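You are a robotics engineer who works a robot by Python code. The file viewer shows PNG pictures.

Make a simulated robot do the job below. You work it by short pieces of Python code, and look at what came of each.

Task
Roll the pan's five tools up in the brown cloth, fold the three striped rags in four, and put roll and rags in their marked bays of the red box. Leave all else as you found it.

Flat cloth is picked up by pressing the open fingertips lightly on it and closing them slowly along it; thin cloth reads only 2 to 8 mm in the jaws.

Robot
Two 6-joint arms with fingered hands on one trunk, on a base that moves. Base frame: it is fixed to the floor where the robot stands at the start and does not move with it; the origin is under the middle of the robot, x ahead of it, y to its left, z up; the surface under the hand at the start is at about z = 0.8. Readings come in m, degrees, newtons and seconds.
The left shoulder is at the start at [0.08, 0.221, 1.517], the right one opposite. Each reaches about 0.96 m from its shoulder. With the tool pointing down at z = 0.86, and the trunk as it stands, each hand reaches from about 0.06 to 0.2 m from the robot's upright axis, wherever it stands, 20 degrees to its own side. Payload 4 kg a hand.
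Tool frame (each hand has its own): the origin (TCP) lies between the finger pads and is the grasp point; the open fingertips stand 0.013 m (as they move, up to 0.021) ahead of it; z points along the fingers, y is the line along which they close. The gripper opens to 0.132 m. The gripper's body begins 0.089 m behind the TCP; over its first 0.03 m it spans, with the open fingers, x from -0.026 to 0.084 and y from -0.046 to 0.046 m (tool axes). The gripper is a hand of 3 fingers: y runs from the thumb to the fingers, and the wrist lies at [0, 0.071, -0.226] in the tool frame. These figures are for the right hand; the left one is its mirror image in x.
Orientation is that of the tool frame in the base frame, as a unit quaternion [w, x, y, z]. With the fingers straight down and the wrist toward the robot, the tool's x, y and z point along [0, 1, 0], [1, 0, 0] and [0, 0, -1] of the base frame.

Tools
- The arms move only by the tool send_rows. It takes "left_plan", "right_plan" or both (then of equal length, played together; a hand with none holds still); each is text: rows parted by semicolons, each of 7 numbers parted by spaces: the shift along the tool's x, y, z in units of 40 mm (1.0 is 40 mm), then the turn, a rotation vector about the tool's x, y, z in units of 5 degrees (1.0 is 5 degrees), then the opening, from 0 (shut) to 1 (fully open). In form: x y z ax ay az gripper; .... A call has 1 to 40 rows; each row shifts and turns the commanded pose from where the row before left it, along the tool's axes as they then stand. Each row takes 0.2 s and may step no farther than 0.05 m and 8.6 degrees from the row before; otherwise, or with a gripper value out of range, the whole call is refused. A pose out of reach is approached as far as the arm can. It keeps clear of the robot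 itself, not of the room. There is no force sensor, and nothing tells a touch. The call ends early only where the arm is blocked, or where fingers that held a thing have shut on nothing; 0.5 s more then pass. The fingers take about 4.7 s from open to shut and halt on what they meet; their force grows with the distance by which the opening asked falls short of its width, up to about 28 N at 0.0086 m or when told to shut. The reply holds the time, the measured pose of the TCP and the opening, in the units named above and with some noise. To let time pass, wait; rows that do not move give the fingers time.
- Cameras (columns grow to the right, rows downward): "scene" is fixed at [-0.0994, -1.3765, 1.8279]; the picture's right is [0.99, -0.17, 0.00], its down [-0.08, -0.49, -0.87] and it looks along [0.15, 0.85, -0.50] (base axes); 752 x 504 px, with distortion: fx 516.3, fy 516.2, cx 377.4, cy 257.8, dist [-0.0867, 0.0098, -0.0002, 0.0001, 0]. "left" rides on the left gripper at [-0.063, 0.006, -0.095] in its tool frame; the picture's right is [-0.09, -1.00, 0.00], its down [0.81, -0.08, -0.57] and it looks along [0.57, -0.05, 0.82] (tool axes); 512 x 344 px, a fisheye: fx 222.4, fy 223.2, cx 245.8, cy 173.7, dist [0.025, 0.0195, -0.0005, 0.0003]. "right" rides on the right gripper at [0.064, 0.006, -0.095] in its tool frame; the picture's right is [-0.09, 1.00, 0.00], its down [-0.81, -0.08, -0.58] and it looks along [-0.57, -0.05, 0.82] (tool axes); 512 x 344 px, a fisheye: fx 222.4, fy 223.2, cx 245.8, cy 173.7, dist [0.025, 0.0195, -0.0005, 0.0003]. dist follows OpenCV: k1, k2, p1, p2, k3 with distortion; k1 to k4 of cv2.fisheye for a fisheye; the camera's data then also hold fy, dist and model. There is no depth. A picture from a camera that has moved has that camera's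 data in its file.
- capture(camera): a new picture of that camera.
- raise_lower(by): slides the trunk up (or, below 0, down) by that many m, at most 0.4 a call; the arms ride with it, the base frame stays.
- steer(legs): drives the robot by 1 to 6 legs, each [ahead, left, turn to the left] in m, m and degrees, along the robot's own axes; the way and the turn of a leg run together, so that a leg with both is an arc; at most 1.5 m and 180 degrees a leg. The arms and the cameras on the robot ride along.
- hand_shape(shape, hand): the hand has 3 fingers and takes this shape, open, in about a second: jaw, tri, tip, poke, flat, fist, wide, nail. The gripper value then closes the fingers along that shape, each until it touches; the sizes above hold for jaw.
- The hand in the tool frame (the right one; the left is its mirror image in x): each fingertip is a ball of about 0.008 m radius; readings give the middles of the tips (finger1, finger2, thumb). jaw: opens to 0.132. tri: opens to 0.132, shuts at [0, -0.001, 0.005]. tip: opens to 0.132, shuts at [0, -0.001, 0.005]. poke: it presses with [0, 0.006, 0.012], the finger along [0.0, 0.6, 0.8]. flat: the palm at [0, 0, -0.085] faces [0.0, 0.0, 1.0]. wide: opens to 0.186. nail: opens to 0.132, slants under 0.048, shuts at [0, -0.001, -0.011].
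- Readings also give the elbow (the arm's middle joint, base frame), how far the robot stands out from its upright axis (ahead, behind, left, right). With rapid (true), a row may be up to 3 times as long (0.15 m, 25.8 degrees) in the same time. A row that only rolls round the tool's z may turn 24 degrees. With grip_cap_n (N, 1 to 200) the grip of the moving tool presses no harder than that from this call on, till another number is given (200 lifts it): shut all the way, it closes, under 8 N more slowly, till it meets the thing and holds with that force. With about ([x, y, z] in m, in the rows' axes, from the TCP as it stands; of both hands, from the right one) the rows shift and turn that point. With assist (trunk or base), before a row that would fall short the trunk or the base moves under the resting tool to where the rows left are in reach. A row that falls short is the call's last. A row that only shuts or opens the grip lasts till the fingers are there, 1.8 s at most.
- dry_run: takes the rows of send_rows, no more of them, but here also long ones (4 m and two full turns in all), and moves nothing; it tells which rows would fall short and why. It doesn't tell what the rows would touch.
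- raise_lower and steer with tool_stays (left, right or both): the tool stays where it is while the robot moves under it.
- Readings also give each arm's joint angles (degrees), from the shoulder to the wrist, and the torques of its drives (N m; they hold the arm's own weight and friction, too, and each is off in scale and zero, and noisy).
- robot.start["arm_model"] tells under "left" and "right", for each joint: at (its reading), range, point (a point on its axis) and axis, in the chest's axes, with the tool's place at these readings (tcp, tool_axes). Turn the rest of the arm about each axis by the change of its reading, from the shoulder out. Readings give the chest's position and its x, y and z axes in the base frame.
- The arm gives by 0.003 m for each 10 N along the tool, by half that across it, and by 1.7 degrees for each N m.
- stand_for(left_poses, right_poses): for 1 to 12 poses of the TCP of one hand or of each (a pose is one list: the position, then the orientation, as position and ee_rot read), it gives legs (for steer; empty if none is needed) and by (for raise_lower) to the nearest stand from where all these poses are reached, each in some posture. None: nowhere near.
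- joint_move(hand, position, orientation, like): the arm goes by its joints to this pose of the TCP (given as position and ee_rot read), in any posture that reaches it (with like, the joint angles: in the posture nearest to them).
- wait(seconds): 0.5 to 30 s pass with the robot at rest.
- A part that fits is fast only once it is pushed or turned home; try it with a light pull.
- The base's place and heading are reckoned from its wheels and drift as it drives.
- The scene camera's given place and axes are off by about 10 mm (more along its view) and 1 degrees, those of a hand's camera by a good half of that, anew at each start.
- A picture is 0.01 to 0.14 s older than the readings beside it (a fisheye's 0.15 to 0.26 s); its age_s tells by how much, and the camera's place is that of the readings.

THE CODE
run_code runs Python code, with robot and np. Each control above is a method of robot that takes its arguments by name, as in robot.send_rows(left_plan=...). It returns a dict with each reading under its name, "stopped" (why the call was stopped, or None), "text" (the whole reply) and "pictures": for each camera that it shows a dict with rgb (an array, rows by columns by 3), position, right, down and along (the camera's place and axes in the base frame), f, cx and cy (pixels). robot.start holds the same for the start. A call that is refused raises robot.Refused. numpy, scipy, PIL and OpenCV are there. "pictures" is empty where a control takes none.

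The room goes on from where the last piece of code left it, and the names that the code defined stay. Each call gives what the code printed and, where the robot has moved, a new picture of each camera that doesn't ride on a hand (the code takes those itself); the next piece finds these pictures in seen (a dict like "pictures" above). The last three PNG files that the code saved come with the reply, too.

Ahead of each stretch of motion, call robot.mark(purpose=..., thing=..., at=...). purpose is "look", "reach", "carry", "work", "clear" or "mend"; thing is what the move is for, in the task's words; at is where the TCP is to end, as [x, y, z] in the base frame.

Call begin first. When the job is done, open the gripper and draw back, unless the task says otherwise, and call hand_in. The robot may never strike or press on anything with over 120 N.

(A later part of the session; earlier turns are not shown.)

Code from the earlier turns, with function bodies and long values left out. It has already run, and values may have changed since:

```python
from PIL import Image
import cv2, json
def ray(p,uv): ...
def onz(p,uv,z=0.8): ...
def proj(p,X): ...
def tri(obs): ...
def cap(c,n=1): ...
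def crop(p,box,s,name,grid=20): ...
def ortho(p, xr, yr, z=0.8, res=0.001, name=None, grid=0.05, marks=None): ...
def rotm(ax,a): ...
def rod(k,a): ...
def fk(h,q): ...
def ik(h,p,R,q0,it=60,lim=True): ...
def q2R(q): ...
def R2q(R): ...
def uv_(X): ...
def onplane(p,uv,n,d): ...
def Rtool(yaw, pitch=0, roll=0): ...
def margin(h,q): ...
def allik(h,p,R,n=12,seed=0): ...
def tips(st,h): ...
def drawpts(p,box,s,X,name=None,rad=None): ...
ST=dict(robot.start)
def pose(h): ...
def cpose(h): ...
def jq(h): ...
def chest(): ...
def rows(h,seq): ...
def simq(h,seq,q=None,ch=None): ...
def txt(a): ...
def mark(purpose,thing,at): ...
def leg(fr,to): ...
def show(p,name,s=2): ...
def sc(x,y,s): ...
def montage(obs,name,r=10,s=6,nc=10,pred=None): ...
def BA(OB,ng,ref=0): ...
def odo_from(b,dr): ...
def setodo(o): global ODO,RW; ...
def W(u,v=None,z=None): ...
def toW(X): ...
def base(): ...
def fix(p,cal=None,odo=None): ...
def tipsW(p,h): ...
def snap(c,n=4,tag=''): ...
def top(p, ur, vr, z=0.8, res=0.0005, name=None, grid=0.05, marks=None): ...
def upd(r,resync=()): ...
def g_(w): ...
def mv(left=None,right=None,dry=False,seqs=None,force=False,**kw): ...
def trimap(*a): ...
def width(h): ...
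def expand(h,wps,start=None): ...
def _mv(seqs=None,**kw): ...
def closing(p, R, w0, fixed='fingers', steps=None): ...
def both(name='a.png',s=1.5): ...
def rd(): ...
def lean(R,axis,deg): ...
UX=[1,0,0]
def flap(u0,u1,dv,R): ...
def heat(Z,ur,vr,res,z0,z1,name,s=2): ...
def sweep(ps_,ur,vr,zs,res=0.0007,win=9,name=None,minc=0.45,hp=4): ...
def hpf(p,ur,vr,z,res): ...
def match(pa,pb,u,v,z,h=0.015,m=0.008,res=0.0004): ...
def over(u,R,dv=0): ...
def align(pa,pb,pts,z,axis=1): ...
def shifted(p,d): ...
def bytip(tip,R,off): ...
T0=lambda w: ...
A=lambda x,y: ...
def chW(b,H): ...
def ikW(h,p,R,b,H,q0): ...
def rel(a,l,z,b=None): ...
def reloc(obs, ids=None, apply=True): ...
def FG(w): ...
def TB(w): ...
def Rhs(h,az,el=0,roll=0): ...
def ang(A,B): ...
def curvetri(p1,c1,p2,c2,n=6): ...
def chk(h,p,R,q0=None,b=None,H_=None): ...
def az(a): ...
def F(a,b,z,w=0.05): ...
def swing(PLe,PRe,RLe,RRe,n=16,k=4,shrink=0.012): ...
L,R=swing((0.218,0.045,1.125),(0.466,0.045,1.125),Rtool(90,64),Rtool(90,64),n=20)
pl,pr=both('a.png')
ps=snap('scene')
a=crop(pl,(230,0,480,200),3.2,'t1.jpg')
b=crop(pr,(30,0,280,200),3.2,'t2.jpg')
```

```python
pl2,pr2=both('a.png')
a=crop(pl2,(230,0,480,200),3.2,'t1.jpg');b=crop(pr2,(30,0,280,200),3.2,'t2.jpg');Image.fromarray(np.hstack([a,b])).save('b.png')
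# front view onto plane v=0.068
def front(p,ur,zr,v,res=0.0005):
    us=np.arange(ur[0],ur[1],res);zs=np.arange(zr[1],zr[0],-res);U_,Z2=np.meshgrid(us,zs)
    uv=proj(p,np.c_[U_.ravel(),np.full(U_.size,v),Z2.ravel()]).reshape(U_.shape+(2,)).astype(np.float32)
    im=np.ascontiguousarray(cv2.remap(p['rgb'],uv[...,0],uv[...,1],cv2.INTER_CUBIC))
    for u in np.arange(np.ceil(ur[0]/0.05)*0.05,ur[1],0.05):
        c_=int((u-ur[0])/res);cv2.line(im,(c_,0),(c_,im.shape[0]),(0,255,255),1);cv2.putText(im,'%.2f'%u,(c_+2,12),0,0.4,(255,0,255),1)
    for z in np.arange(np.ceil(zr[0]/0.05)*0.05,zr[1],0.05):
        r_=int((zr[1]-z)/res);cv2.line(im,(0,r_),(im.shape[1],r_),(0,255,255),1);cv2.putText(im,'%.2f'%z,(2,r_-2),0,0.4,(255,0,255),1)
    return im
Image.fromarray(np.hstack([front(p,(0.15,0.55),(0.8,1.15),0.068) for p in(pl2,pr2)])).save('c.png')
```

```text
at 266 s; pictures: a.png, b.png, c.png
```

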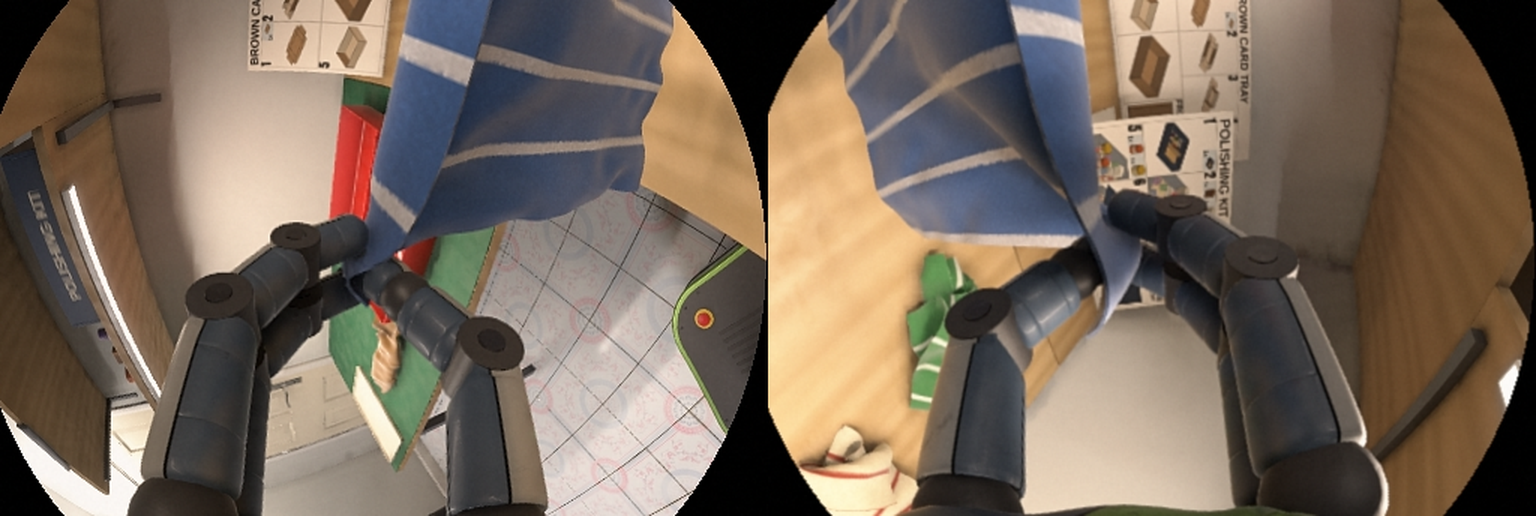

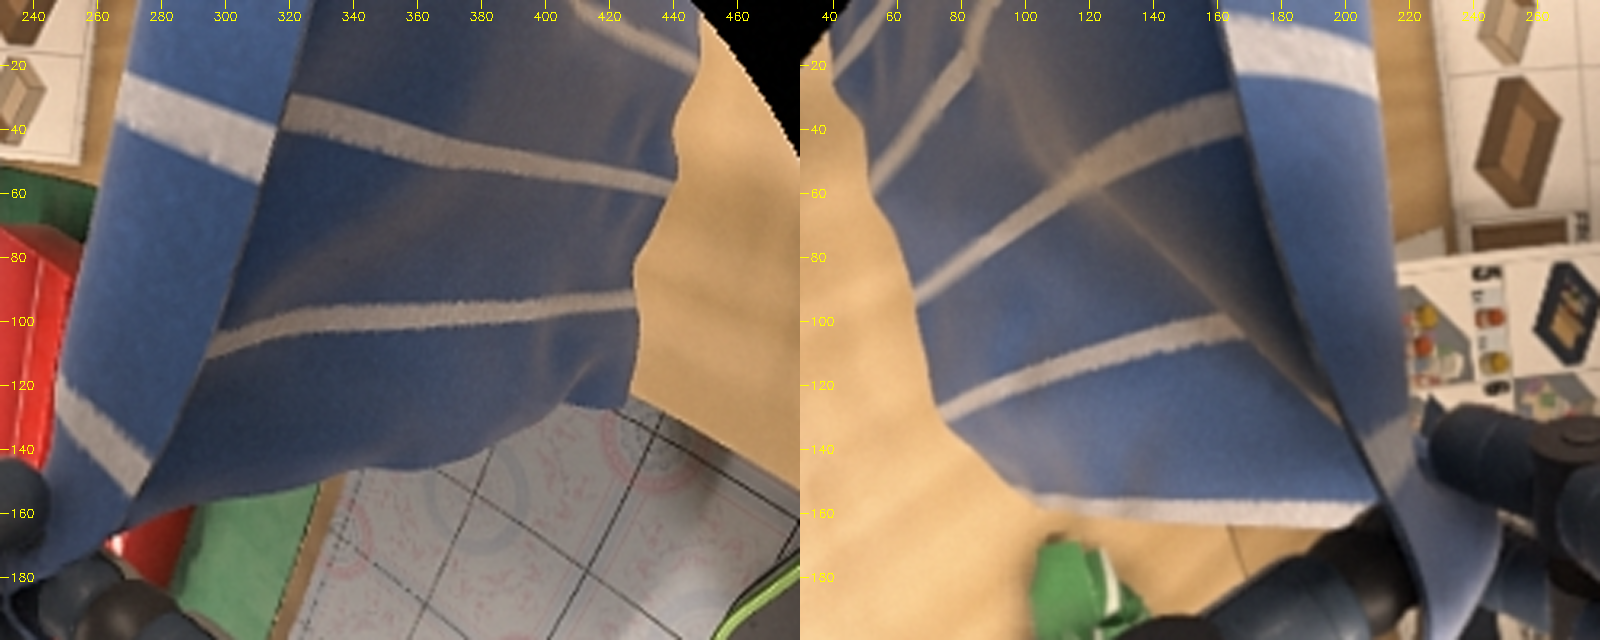

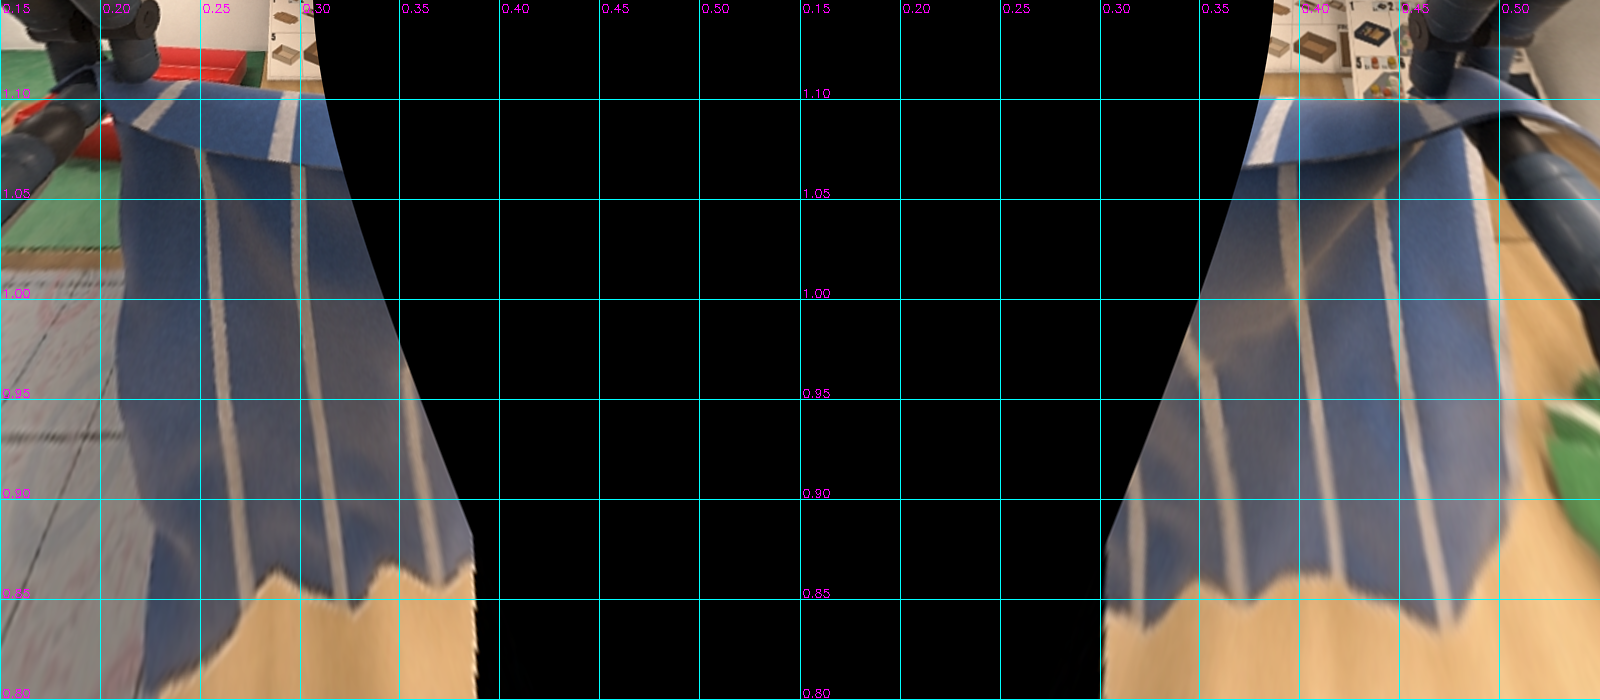

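```python
for nm,p,uv,us in [('S5',pl2,(273,150),(0.23,0.24,0.25)),('S4',pl2,(314,50),(0.285,0.29,0.295)),('S2',pr2,(165,14),(0.385,0.39,0.395)),('S1',pr2,(205,140),(0.435,0.44,0.445))]:
    print(nm,[onplane(p,[uv],UX,u)[0].round(3).tolist() for u in us])
print(pl2['position'],pr2['position'])
a=crop(pl2,(210,90,310,220),7,'t1.jpg');b=crop(pr2,(170,100,270,230),7,'t2.jpg');Image.fromarray(np.hstack([a,b])).save('b.png')
```

```text
S5 [[0.23, 0.052, 1.099], [0.24, 0.037, 1.111], [0.25, 0.023, 1.122]]
S4 [[0.285, 0.162, 0.981], [0.29, 0.02, 1.114], [0.295, -0.123, 1.247]]
S2 [[0.385, 0.047, 1.09], [0.39, 0.024, 1.113], [0.395, 0.0, 1.136]]
S1 [[0.435, 0.012, 1.131], [0.44, 0.021, 1.124], [0.445, 0.029, 1.117]]
[ 0.292 -0.04   1.17 ] [ 0.404 -0.041  1.177]
at 266 s; pictures: b.png
```

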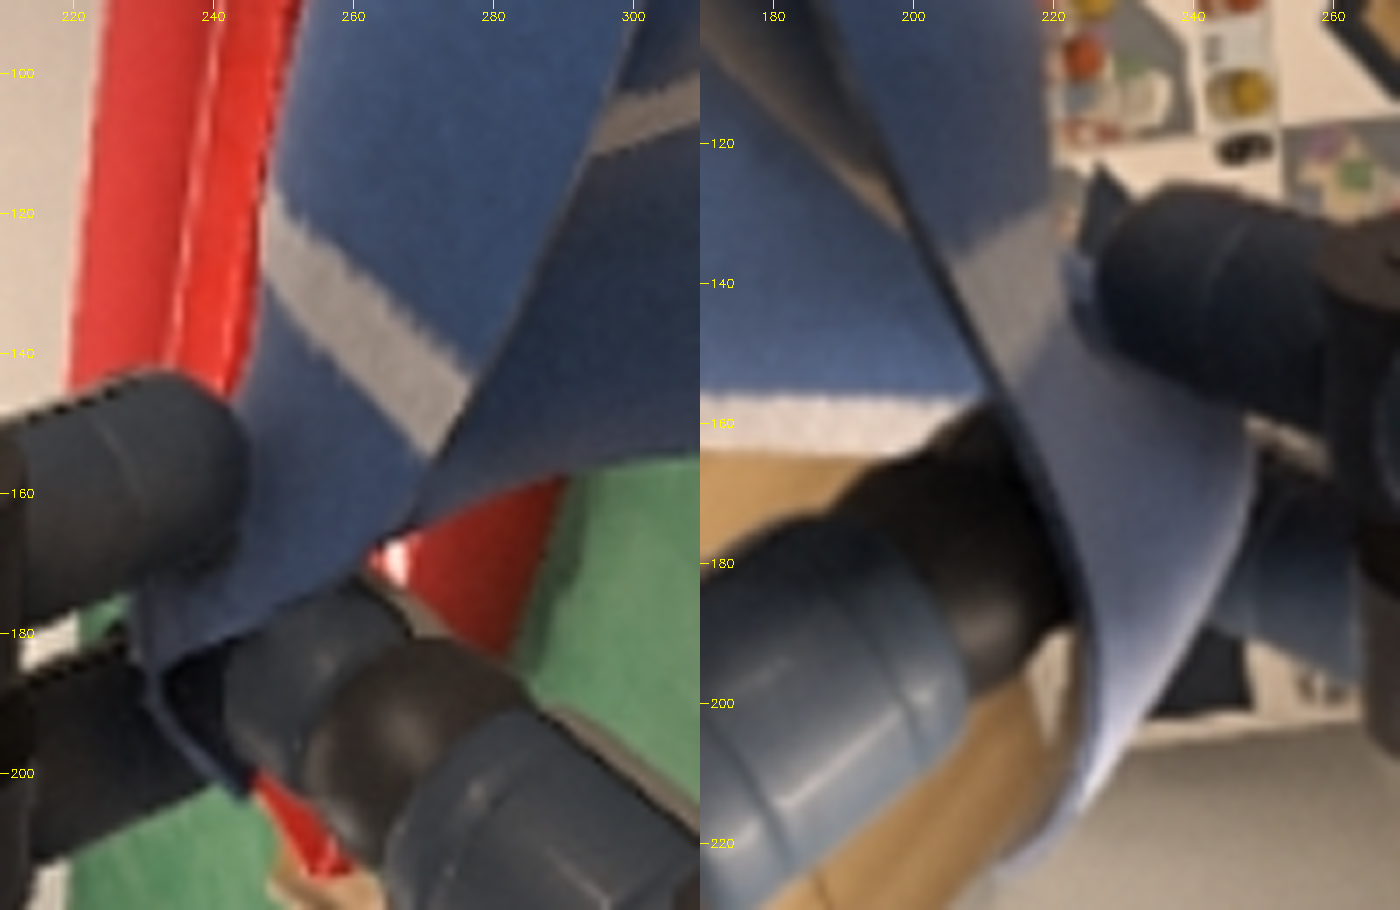

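```python
uL,uR=0.206,0.457
L=[(4,(uL,0.055,1.092),Rtool(90,62),None),(7,(uL,0.19,1.028),Rtool(90,58),None),(6,(uL,0.272,0.935),Rtool(90,50),None)]
R=[(4,(uR,0.055,1.074),Rtool(90,62),None),(7,(uR,0.183,1.010),Rtool(90,58),None),(6,(uR,0.262,0.921),Rtool(90,50),None)]
mv(left=L,right=R,dry=True)
mark('work','blue rag',(0.33,0.267,0.928))
mv(left=L,right=R)
pl,pr=both('a.png')
def top2(ur,vr,z=0.802,res=0.0005,name='b.png',marks=None):
    Image.fromarray(np.hstack([top(p,ur,vr,z,res,None,0.05,marks) for p in(pl,pr)])).save(name)
top2((0.15,0.55),(0.0,0.35))
```

```text
left n 17 step 0.026 rot 1.3 ikerr 0.0001@0 margin [ 37.  63.  36. 139.   7.  90.] dq 5 qend [-33.  12.  70.  -8. -76.  54.]
right n 17 step 0.025 rot 1.3 ikerr 0.0000@14 margin [ 74.  46.  20. 146.  22. 123.] dq 6 qend [  5.  13.  66.   4. -70. -26.]
left t 269.8 at [0.204 0.273 0.934] err mm [-2.   1.2 -0.5] deg 0.1 w 0.0 q [-33.  11.  71.  -8. -76.  55.]
right t 269.8 at [0.456 0.262 0.92 ] err mm [-0.7  0.3 -0.5] deg 0.2 w 0.0 q [  6.  13.  67.   5. -70. -26.]
at 270 s; pictures: scene, a.png, b.png
```

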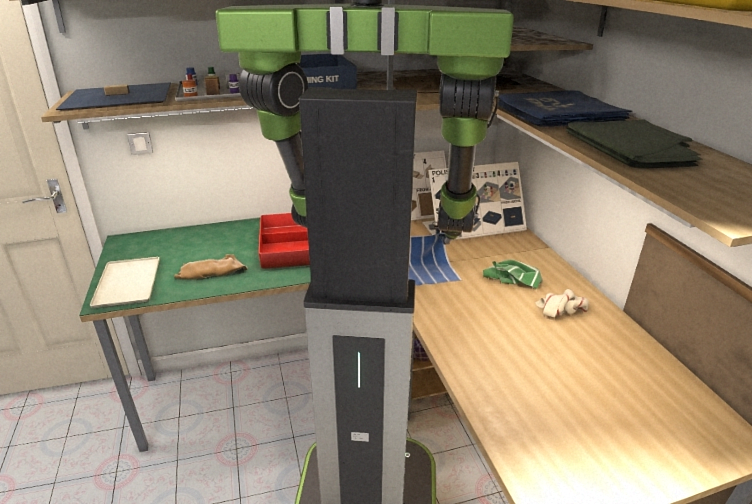

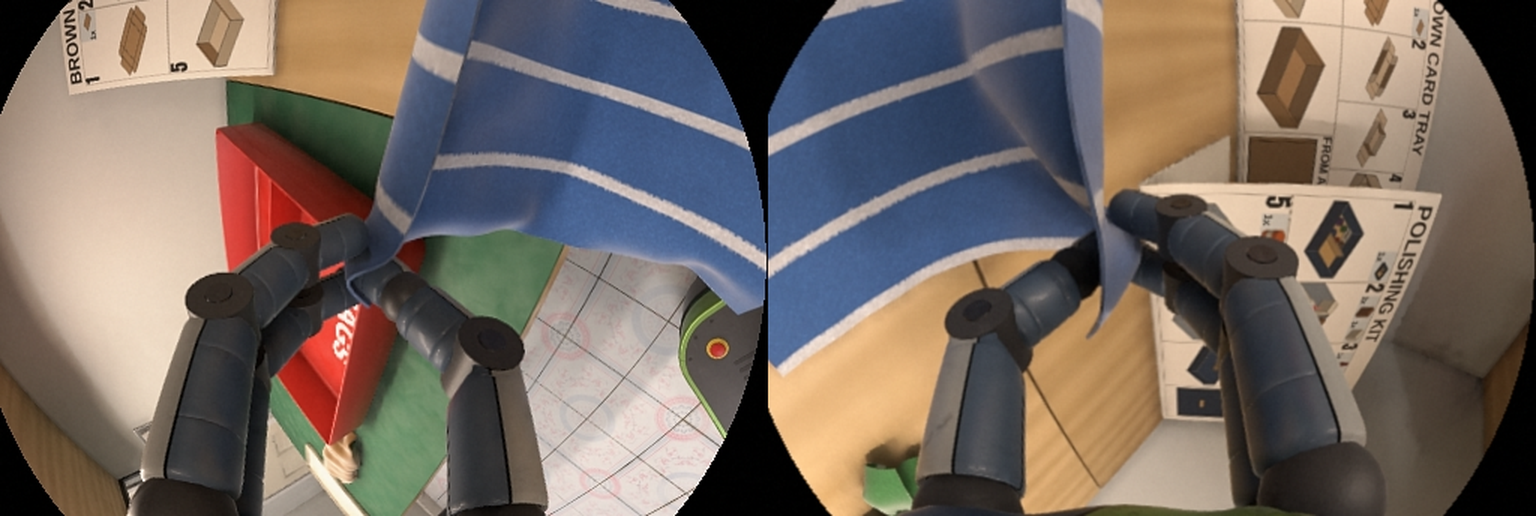

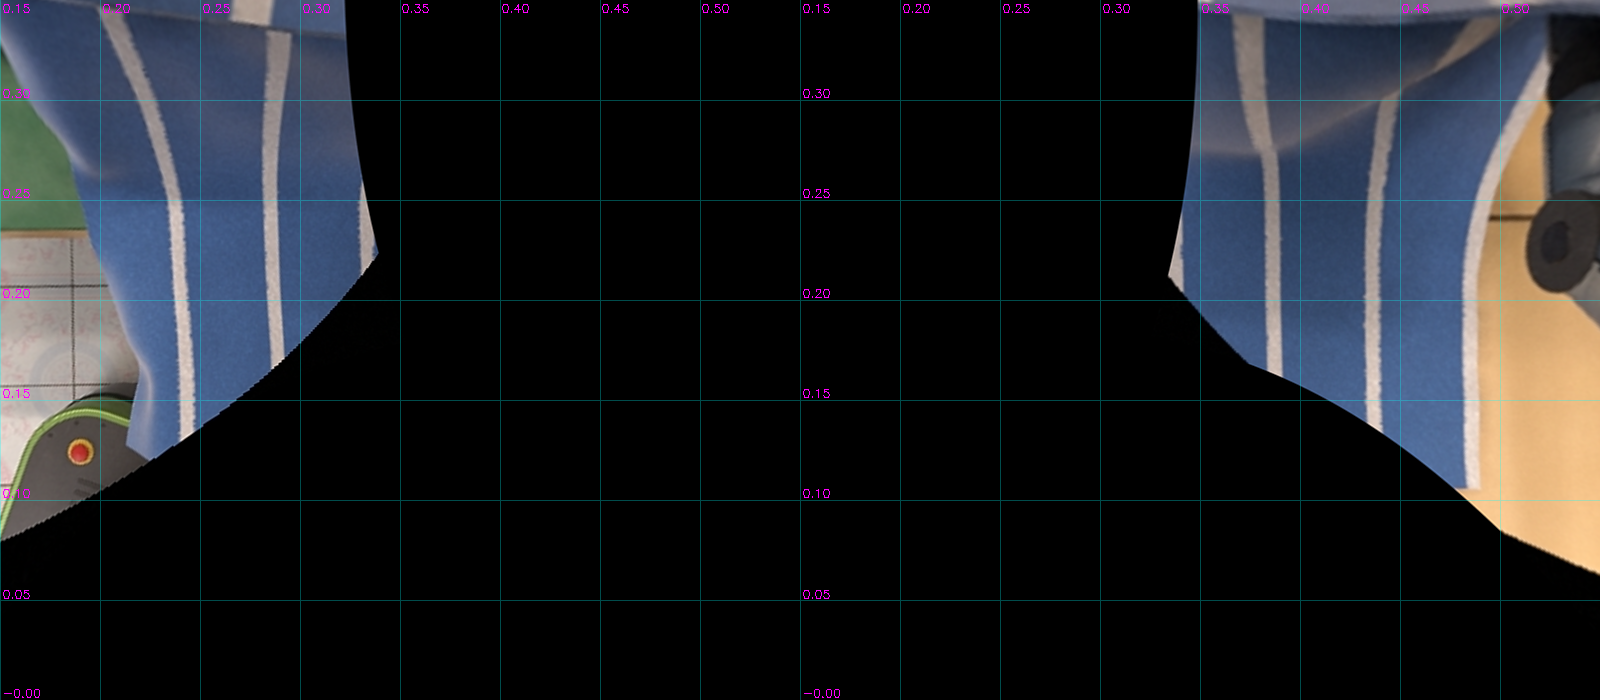

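```python
L=[(5,(0.210,0.205,0.905),Rtool(90,47),None),(4,(0.213,0.15,0.858),Rtool(90,43),None)]
R=[(5,(0.460,0.210,0.898),Rtool(90,47),None),(4,(0.463,0.163,0.855),Rtool(90,43),None)]
mark('work','blue rag',(0.338,0.156,0.857))
pl0,pr0=pl,pr
mv(left=L,right=R)
pl,pr=both('a.png')
top2((0.15,0.55),(0.0,0.35))
ps=snap('scene');top(ps,(0.15,0.55),(0.0,0.35),0.802,0.0005,'c.png');
```

```text
left t 272.3 at [0.212 0.152 0.857] err mm [-1.   1.6 -0.8] deg 0.3 w 0.0 q [-45.   8.  65.  -3. -71.  66.]
right t 272.3 at [0.463 0.163 0.854] err mm [-0.2 -0.3 -1. ] deg 0.2 w 0.0 q [ 11.   5.  67.   2. -70. -31.]
at 272 s; pictures: scene, a.png, b.png, c.png
```

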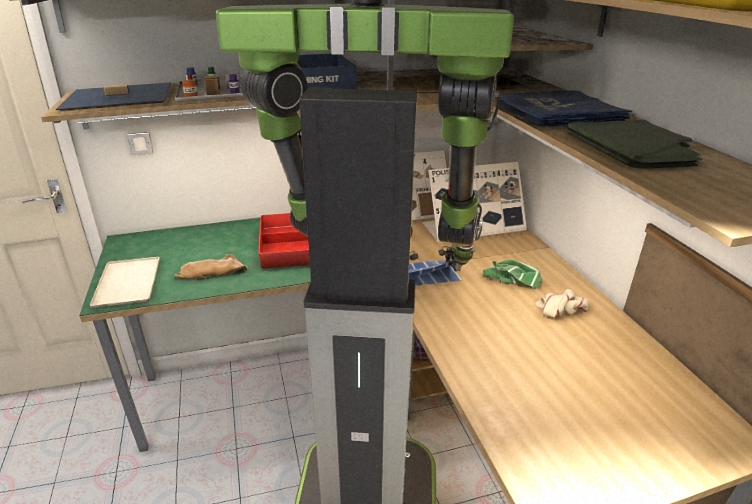

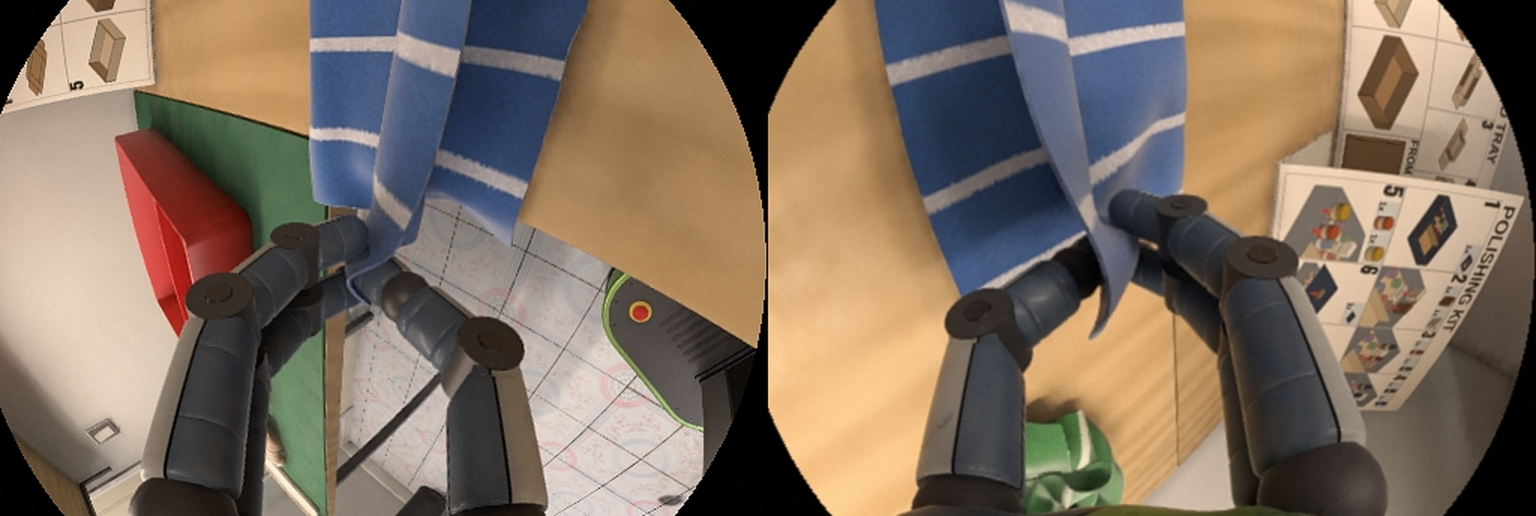

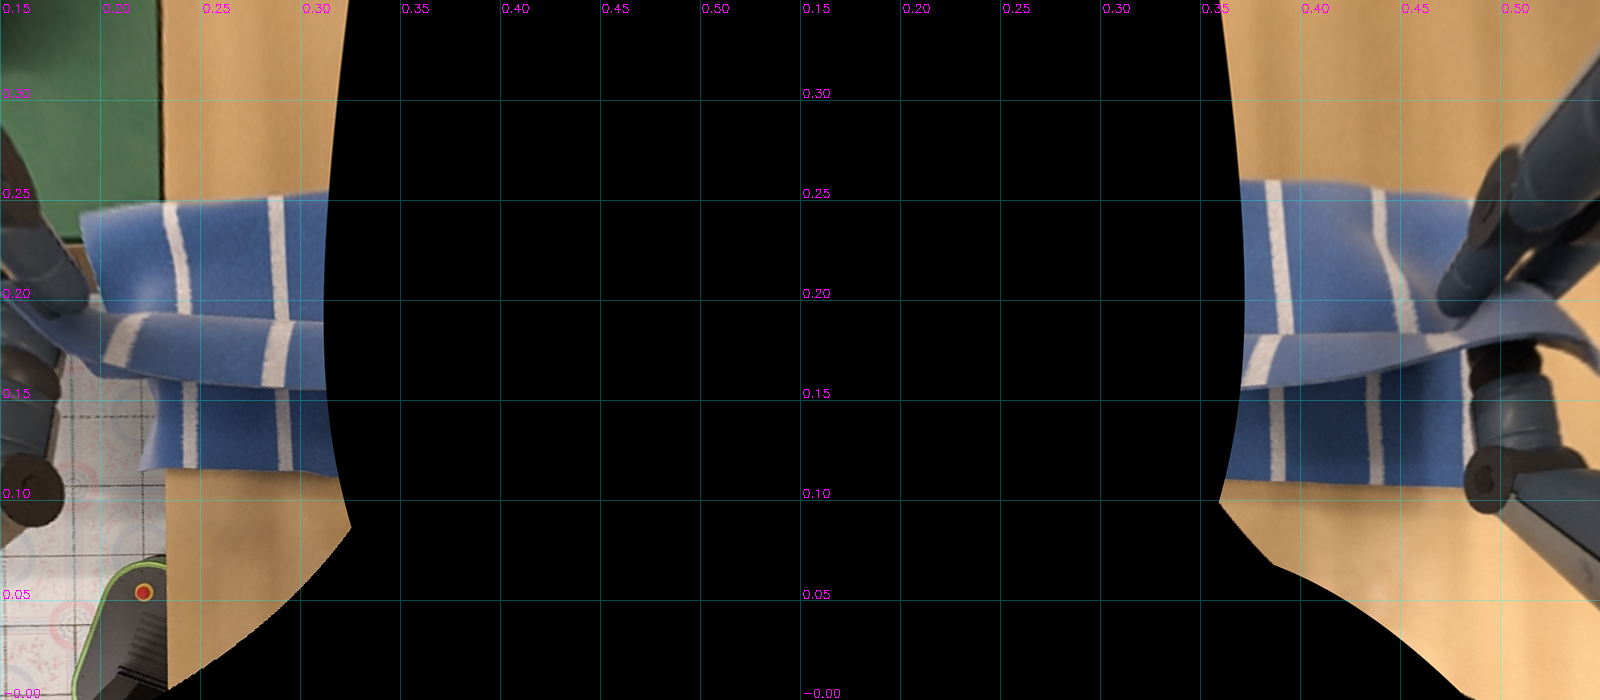

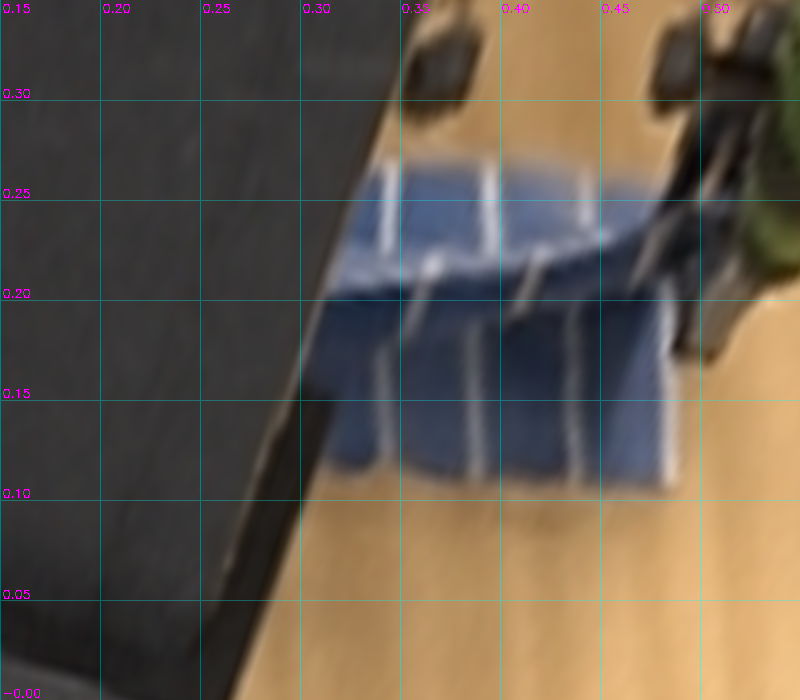

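```python
def tri_app(obs,z=0.802):
    return tri([(p,proj(p,[[a[0],a[1],z]])[0]) for p,a in obs])
print('S2',tri_app([(pr,(0.378,0.158)),(ps,(0.412,0.193))]))
print('S1',tri_app([(pr,(0.468,0.176)),(ps,(0.470,0.206))]))
for nm,a,us in [('S5',(0.208,0.168),(0.232,0.236,0.24)),('S4',(0.286,0.157),(0.28,0.285))]:
    uv=proj(pl,[[a[0],a[1],0.802]])[0]
    print(nm,[onz(pl,[uv],z)[0].round(3).tolist() for z in(0.84,0.85,0.86)])
print('corner',tri([(pl0,proj(pl0,[[0.213,0.127,0.802]])[0]),(pl,proj(pl,[[0.22,0.114,0.802]])[0])]))
rd();print(pl['position'],pr['position'])
```

```text
S2 (array([0.387, 0.139, 0.84 ]), [array([-3.7,  6. ]), array([-0.7, -0.4])])
S1 (array([0.449, 0.157, 0.835]), [array([-0.6, -2.7]), array([ 0.4, -0.1])])
S5 [[0.231, 0.144, 0.84], [0.238, 0.138, 0.85], [0.244, 0.132, 0.86]]
S4 [[0.286, 0.136, 0.84], [0.286, 0.131, 0.85], [0.286, 0.125, 0.86]]
corner (array([0.206, 0.119, 0.778]), [array([ 0.4, -1.4]), array([-0.3,  1.6])])
left tipsW [[0.2233, 0.1605, 0.8567], [0.2002, 0.1578, 0.8562], [0.212, 0.1524, 0.8507]] tool [[-0.0113, 0.0062, 0.0064], [0.0118, 0.0039, 0.005], [0.0, -0.0038, 0.0053]] tq [0.45, 10.92, -0.39, 6.44, -0.12, 0.05, -0.06]
right tipsW [[0.4508, 0.1675, 0.8498], [0.4748, 0.1694, 0.8514], [0.4624, 0.1606, 0.8475]] tool [[0.012, 0.0007, 0.0063], [-0.012, 0.0031, 0.0065], [0.0004, -0.006, 0.0033]] tq [2.05, 14.88, 0.25, 5.49, -0.43, -0.26, 0.07]
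[0.287 0.087 0.93 ] [0.401 0.101 0.933]
at 272 s; pictures: none, as the robot has not moved
```

```python
R40=Rtool(90,42)
mark('work','blue rag',(0.34,0.13,0.818))
mv(left=[(4,(0.218,0.128,0.817),R40,None)],right=[(4,(0.464,0.130,0.819),R40,None)])
pl,pr=both('a.png');top2((0.15,0.55),(0.0,0.35));rd()
```

```text
left t 273.7 at [0.217 0.129 0.816] err mm [-1.3  1.2 -0.8] deg 0.3 w 0.0 q [-48.  11.  53.  -2. -63.  68.]
right t 273.7 at [0.464 0.13  0.819] err mm [-0.4  0.  -0.5] deg 0.3 w 0.0 q [ 13.   4.  62.   1. -65. -34.]
left tipsW [[0.228, 0.1381, 0.8155], [0.2049, 0.1354, 0.8151], [0.2165, 0.1294, 0.8105]] tool [[-0.0113, 0.0062, 0.0064], [0.0118, 0.0039, 0.005], [0.0002, -0.0036, 0.0044]] tq [0.0, 11.72, -0.6, 5.86, -0.09, 0.0, -0.09]
right tipsW [[0.4516, 0.1347, 0.8143], [0.4756, 0.1367, 0.8157], [0.4632, 0.1277, 0.812]] tool [[0.012, 0.0007, 0.0063], [-0.012, 0.0031, 0.0065], [0.0004, -0.006, 0.0033]] tq [2.17, 11.97, 0.72, 5.42, -0.36, -0.21, 0.01]
at 274 s; pictures: scene, a.png, b.png
```

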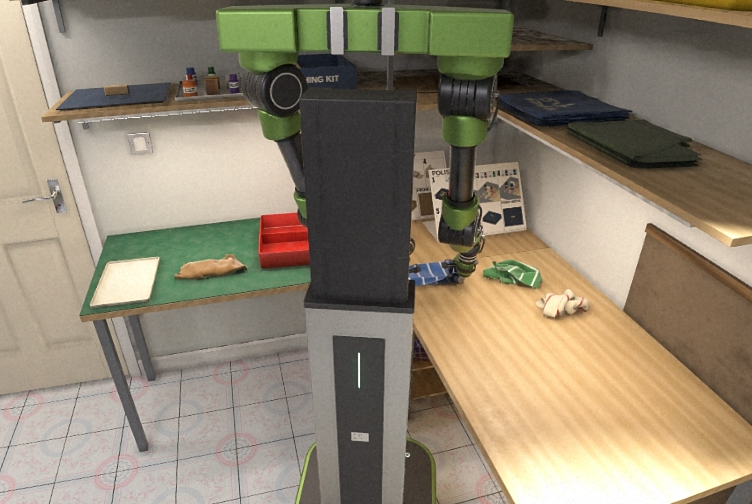

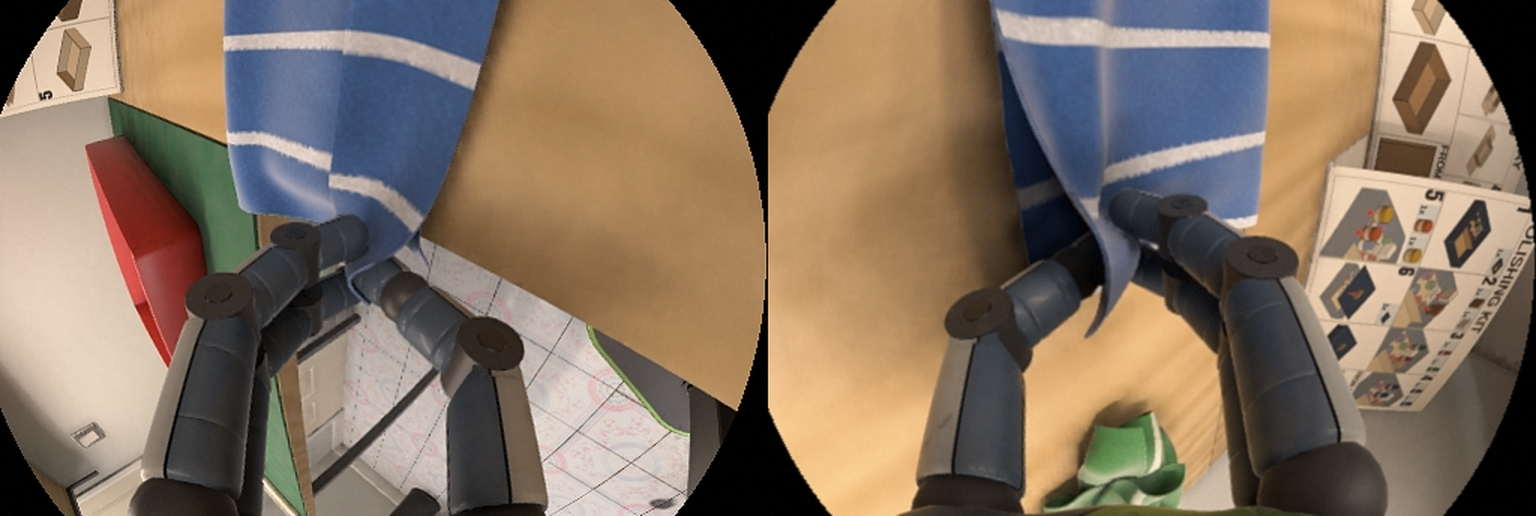

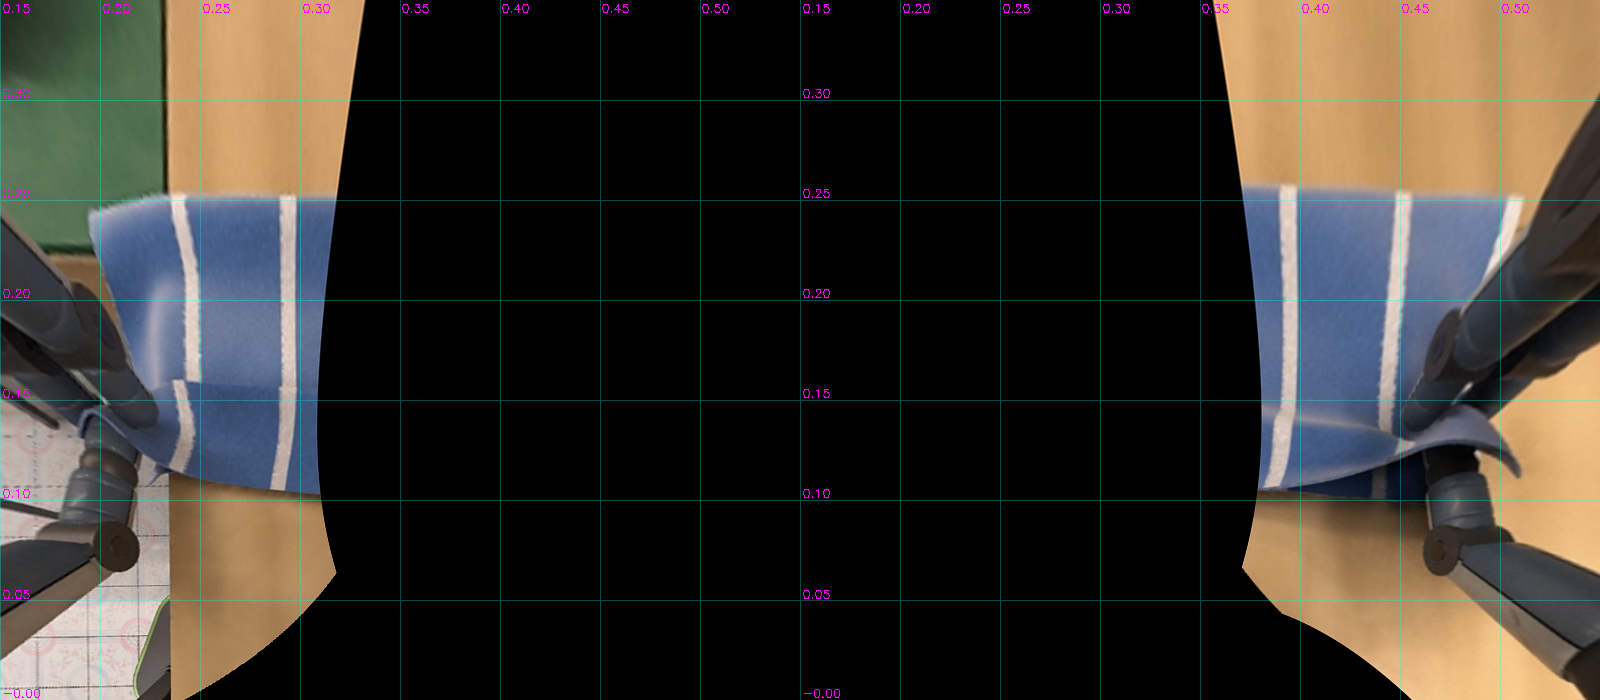

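```python
mark('clear','blue rag',(0.34,0.07,0.88))
L=[(4,(0.218,0.130,0.822),R40,g_(0.02)),(4,(0.214,0.085,0.825),R40,None),(4,(0.19,0.075,0.88),Rtool(75,45),g_(0.04))]
R=[(4,(0.464,0.132,0.825),R40,g_(0.02)),(4,(0.466,0.080,0.828),R40,None),(4,(0.49,0.07,0.89),Rtool(90,40),None)]
mv(left=L,right=R)
pl,pr=both('a.png');top2((0.15,0.55),(0.0,0.35));
ps=snap('scene');top(ps,(0.15,0.55),(0.0,0.35),0.802,0.0005,'c.png');
```

```text
left t 276.7 at [0.189 0.076 0.879] err mm [-1.2  1.2 -0.8] deg 0.3 w 0.0402 q [-53.  -6.  83.  -4. -75.  59.]
right t 276.7 at [0.49  0.071 0.89 ] err mm [ 0.   0.5 -0.1] deg 0.2 w 0.0203 q [ 22.  -5.  86.  -0. -81. -42.]
at 277 s; pictures: scene, a.png, b.png, c.png
```

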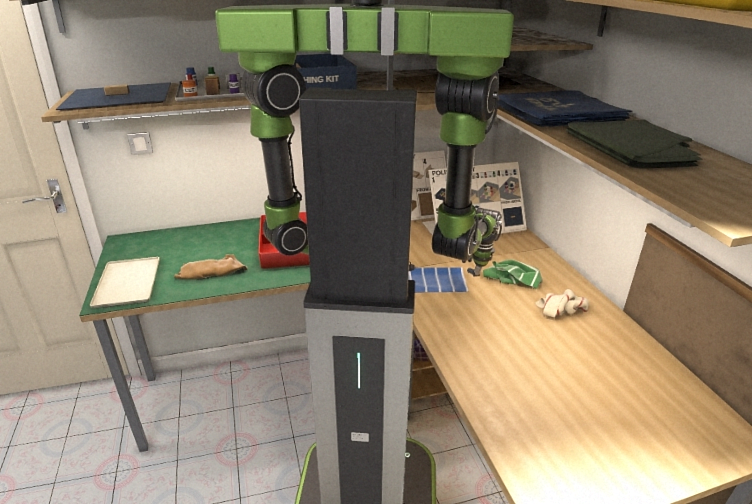

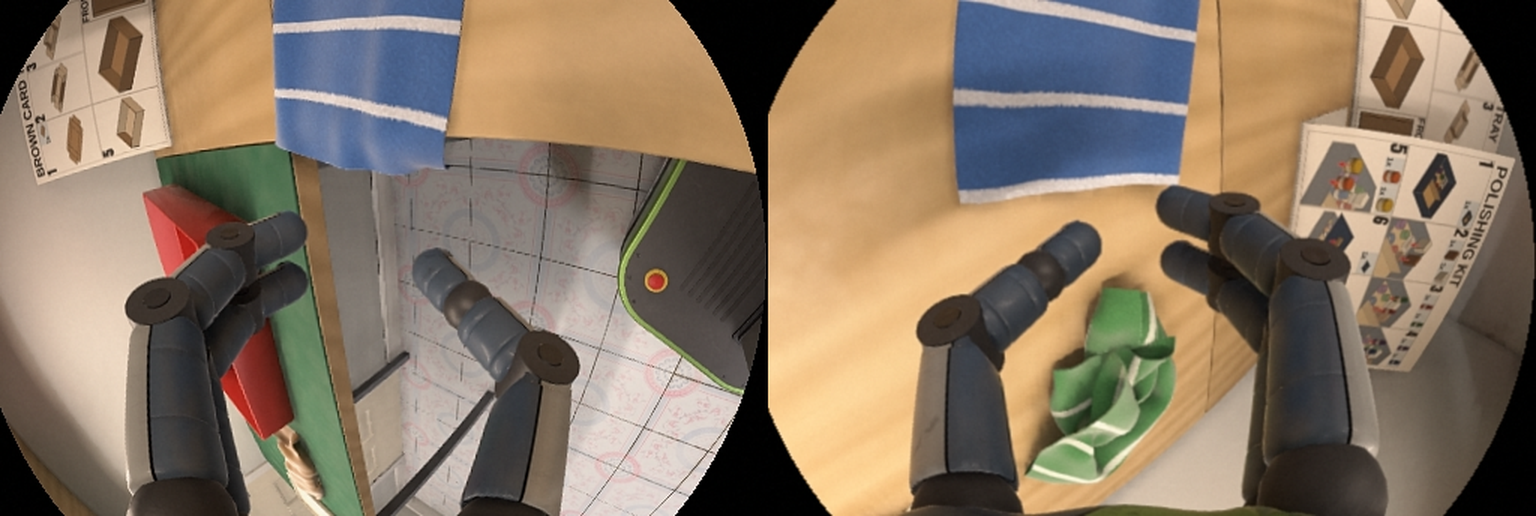

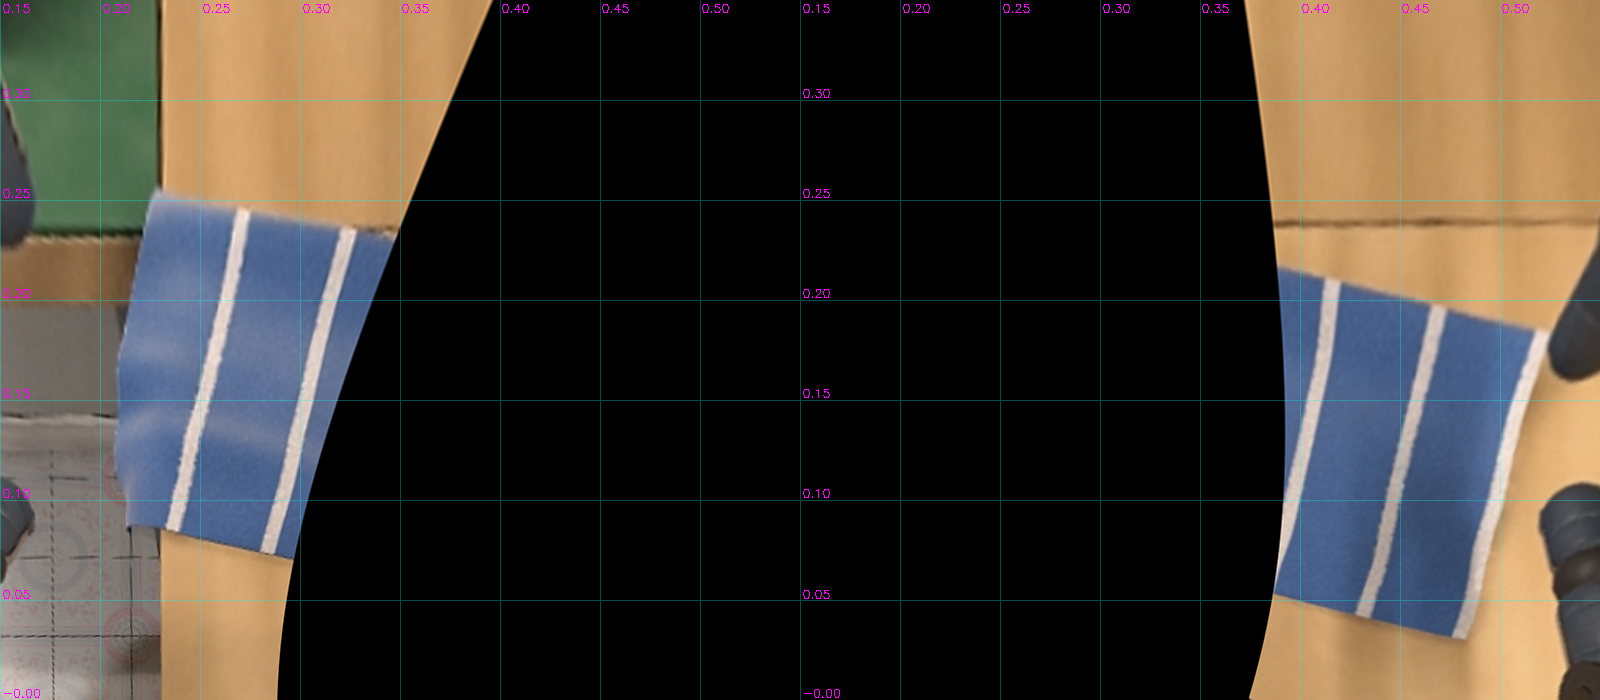

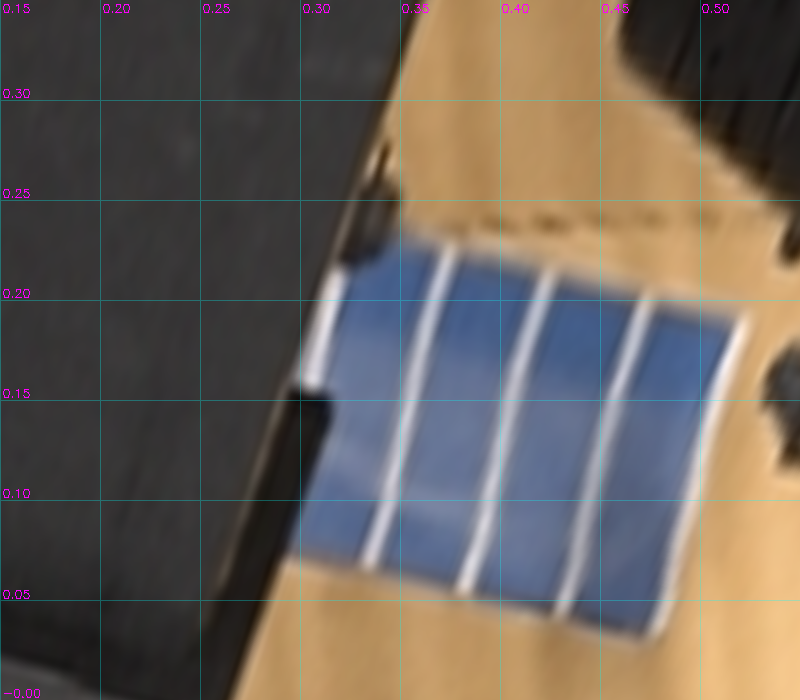

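```python
RG=Rtool(-10,70)
pg=bytip((0.175,0.172,0.765),RG,TB(0.06));print(pg)
L=[(7,(0.135,0.125,0.865),Rtool(30,60),g_(0.06)),(7,pg,RG,None)]
R=[(14,(0.47,-0.02,0.97),Rhs('right',115,28),g_(0.05))]
mv(left=L,right=R,dry=True)
```

```text
[0.184 0.17  0.803]
DRY: ['right hand would fall short: row 10, 11, 12, 13, 14 (row 10: joint 5 at its end (1 is at the shoulder); short by 0.011 m and 6.0 degrees; the last pose is in reach with the trunk moved by -0.65 m; with assist the robot looks for a place from which the rows are in reach)']
left n 14 step 0.017 rot 6.8 ikerr 0.0071@13 margin [ 55.  48.   3. 111.  44.  53.] dq 28 qend [  -5.   27.    5.   53.  -36. -119.]
right n 14 step 0.011 rot 5.6 ikerr 0.0829@13 margin [ 52.  62.  62. 118.   0. 130.] dq 4 qend [  55.    2.   74.   46. -115.  -23.]
at 277 s; pictures: scene
```

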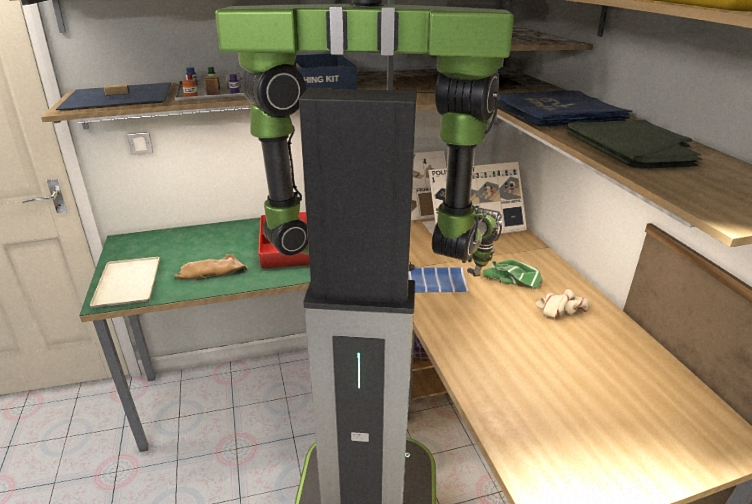

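```python
def scan(h,poses,b,Hs,q0):
    for H in Hs:
        q=np.array(q0,float);s=''
        for p,R in poses:
            q,e=ikW(h,p,R,b,H,q);m=margin(h,q);s+=' | %s j%d %3.0f'%('ok' if e<1e-3 else 'NO',m.argmin()+1,m.min())
        print(H,s)
PS=[(pg,RG),((0.218,0.165,0.8155),RG),((0.21,0.155,1.10),Rtool(0,70)),((0.37,0.155,0.93),Rtool(0,55)),((0.215,0.155,0.82),Rtool(0,50))]
scan('left',PS,base(),(1.577,1.54,1.51,1.48,1.45),[-20,10,60,30,-60,-60])
for R_ in(Rhs('right',115,12),Rhs('right',105,12),Rhs('right',125,10)):
  for p in [(0.47,-0.02,0.97),(0.40,-0.04,0.92)]:
    scan('right',[(p,R_)],base(),(1.51,),[30,-5,70,70,-100,-20])
```

```text
1.577  | NO j3   7 | ok j3   3 | NO j4   0 | NO j4   0 | NO j3   0
1.54  | ok j3  42 | ok j3  45 | ok j5  23 | ok j5  42 | ok j5  51
1.51  | ok j3  55 | ok j3  56 | ok j5  18 | ok j5  37 | ok j5  45
1.48  | ok j5  51 | ok j5  52 | ok j5  13 | ok j5  32 | ok j5  40
1.45  | ok j5  46 | ok j5  47 | ok j5   8 | ok j5  27 | ok j5  34
1.51  | NO j5   0
1.51  | NO j5   0
1.51  | NO j5   0
1.51  | NO j5   0
1.51  | NO j5   0
1.51  | NO j5   0
at 277 s; pictures: none, as the robot has not moved
```

```python
mark('reach','blue rag',pg)
r=robot.raise_lower(by=-0.035);upd(r,('left','right'));print(ST['chest position'],pose('left')[0],pose('right')[0])
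L=[(7,(0.135,0.125,0.85),Rtool(30,60),g_(0.06)),(7,pg,RG,None)]
mv(left=L,dry=True)
mv(left=L)
pl0=pl;pl=snap('left');show(pl,'a.png') if False else None
crop(pl,(60,0,460,344),3,'a.png');rd()
```

```text
[0.045, -0.2878, 1.5433] [0.188 0.076 0.844] [0.49  0.07  0.855]
left n 14 step 0.015 rot 6.8 ikerr 0.0001@12 margin [ 56.  47.  39. 126.  44.  72.] dq 15 qend [  -5.   12.   41.   38.  -51. -100.]
left t 281.4 at [0.184 0.171 0.803] err mm [-0.5  0.4  0.5] deg 0.4 w 0.0597 q [ -5.  10.  43.  38. -52. -98.]
left tipsW [[0.1991, 0.1554, 0.8363], [0.2033, 0.179, 0.8372], [0.1752, 0.1725, 0.765]] tool [[-0.0123, 0.0369, 0.0051], [0.0116, 0.0377, 0.0049], [0.0001, -0.0392, 0.005]] tq [0.5, 11.16, -0.62, 5.35, 0.37, -0.14, -0.01]
right tipsW [[0.4781, 0.0864, 0.8619], [0.5016, 0.0866, 0.8628], [0.4899, 0.0576, 0.8392]] tool [[0.0112, 0.0173, 0.0052], [-0.0123, 0.0179, 0.0046], [-0.0005, -0.0194, 0.0041]] tq [3.16, 10.14, 0.22, 6.23, -0.24, -0.23, -0.06]
at 281 s; pictures: scene, a.png
```

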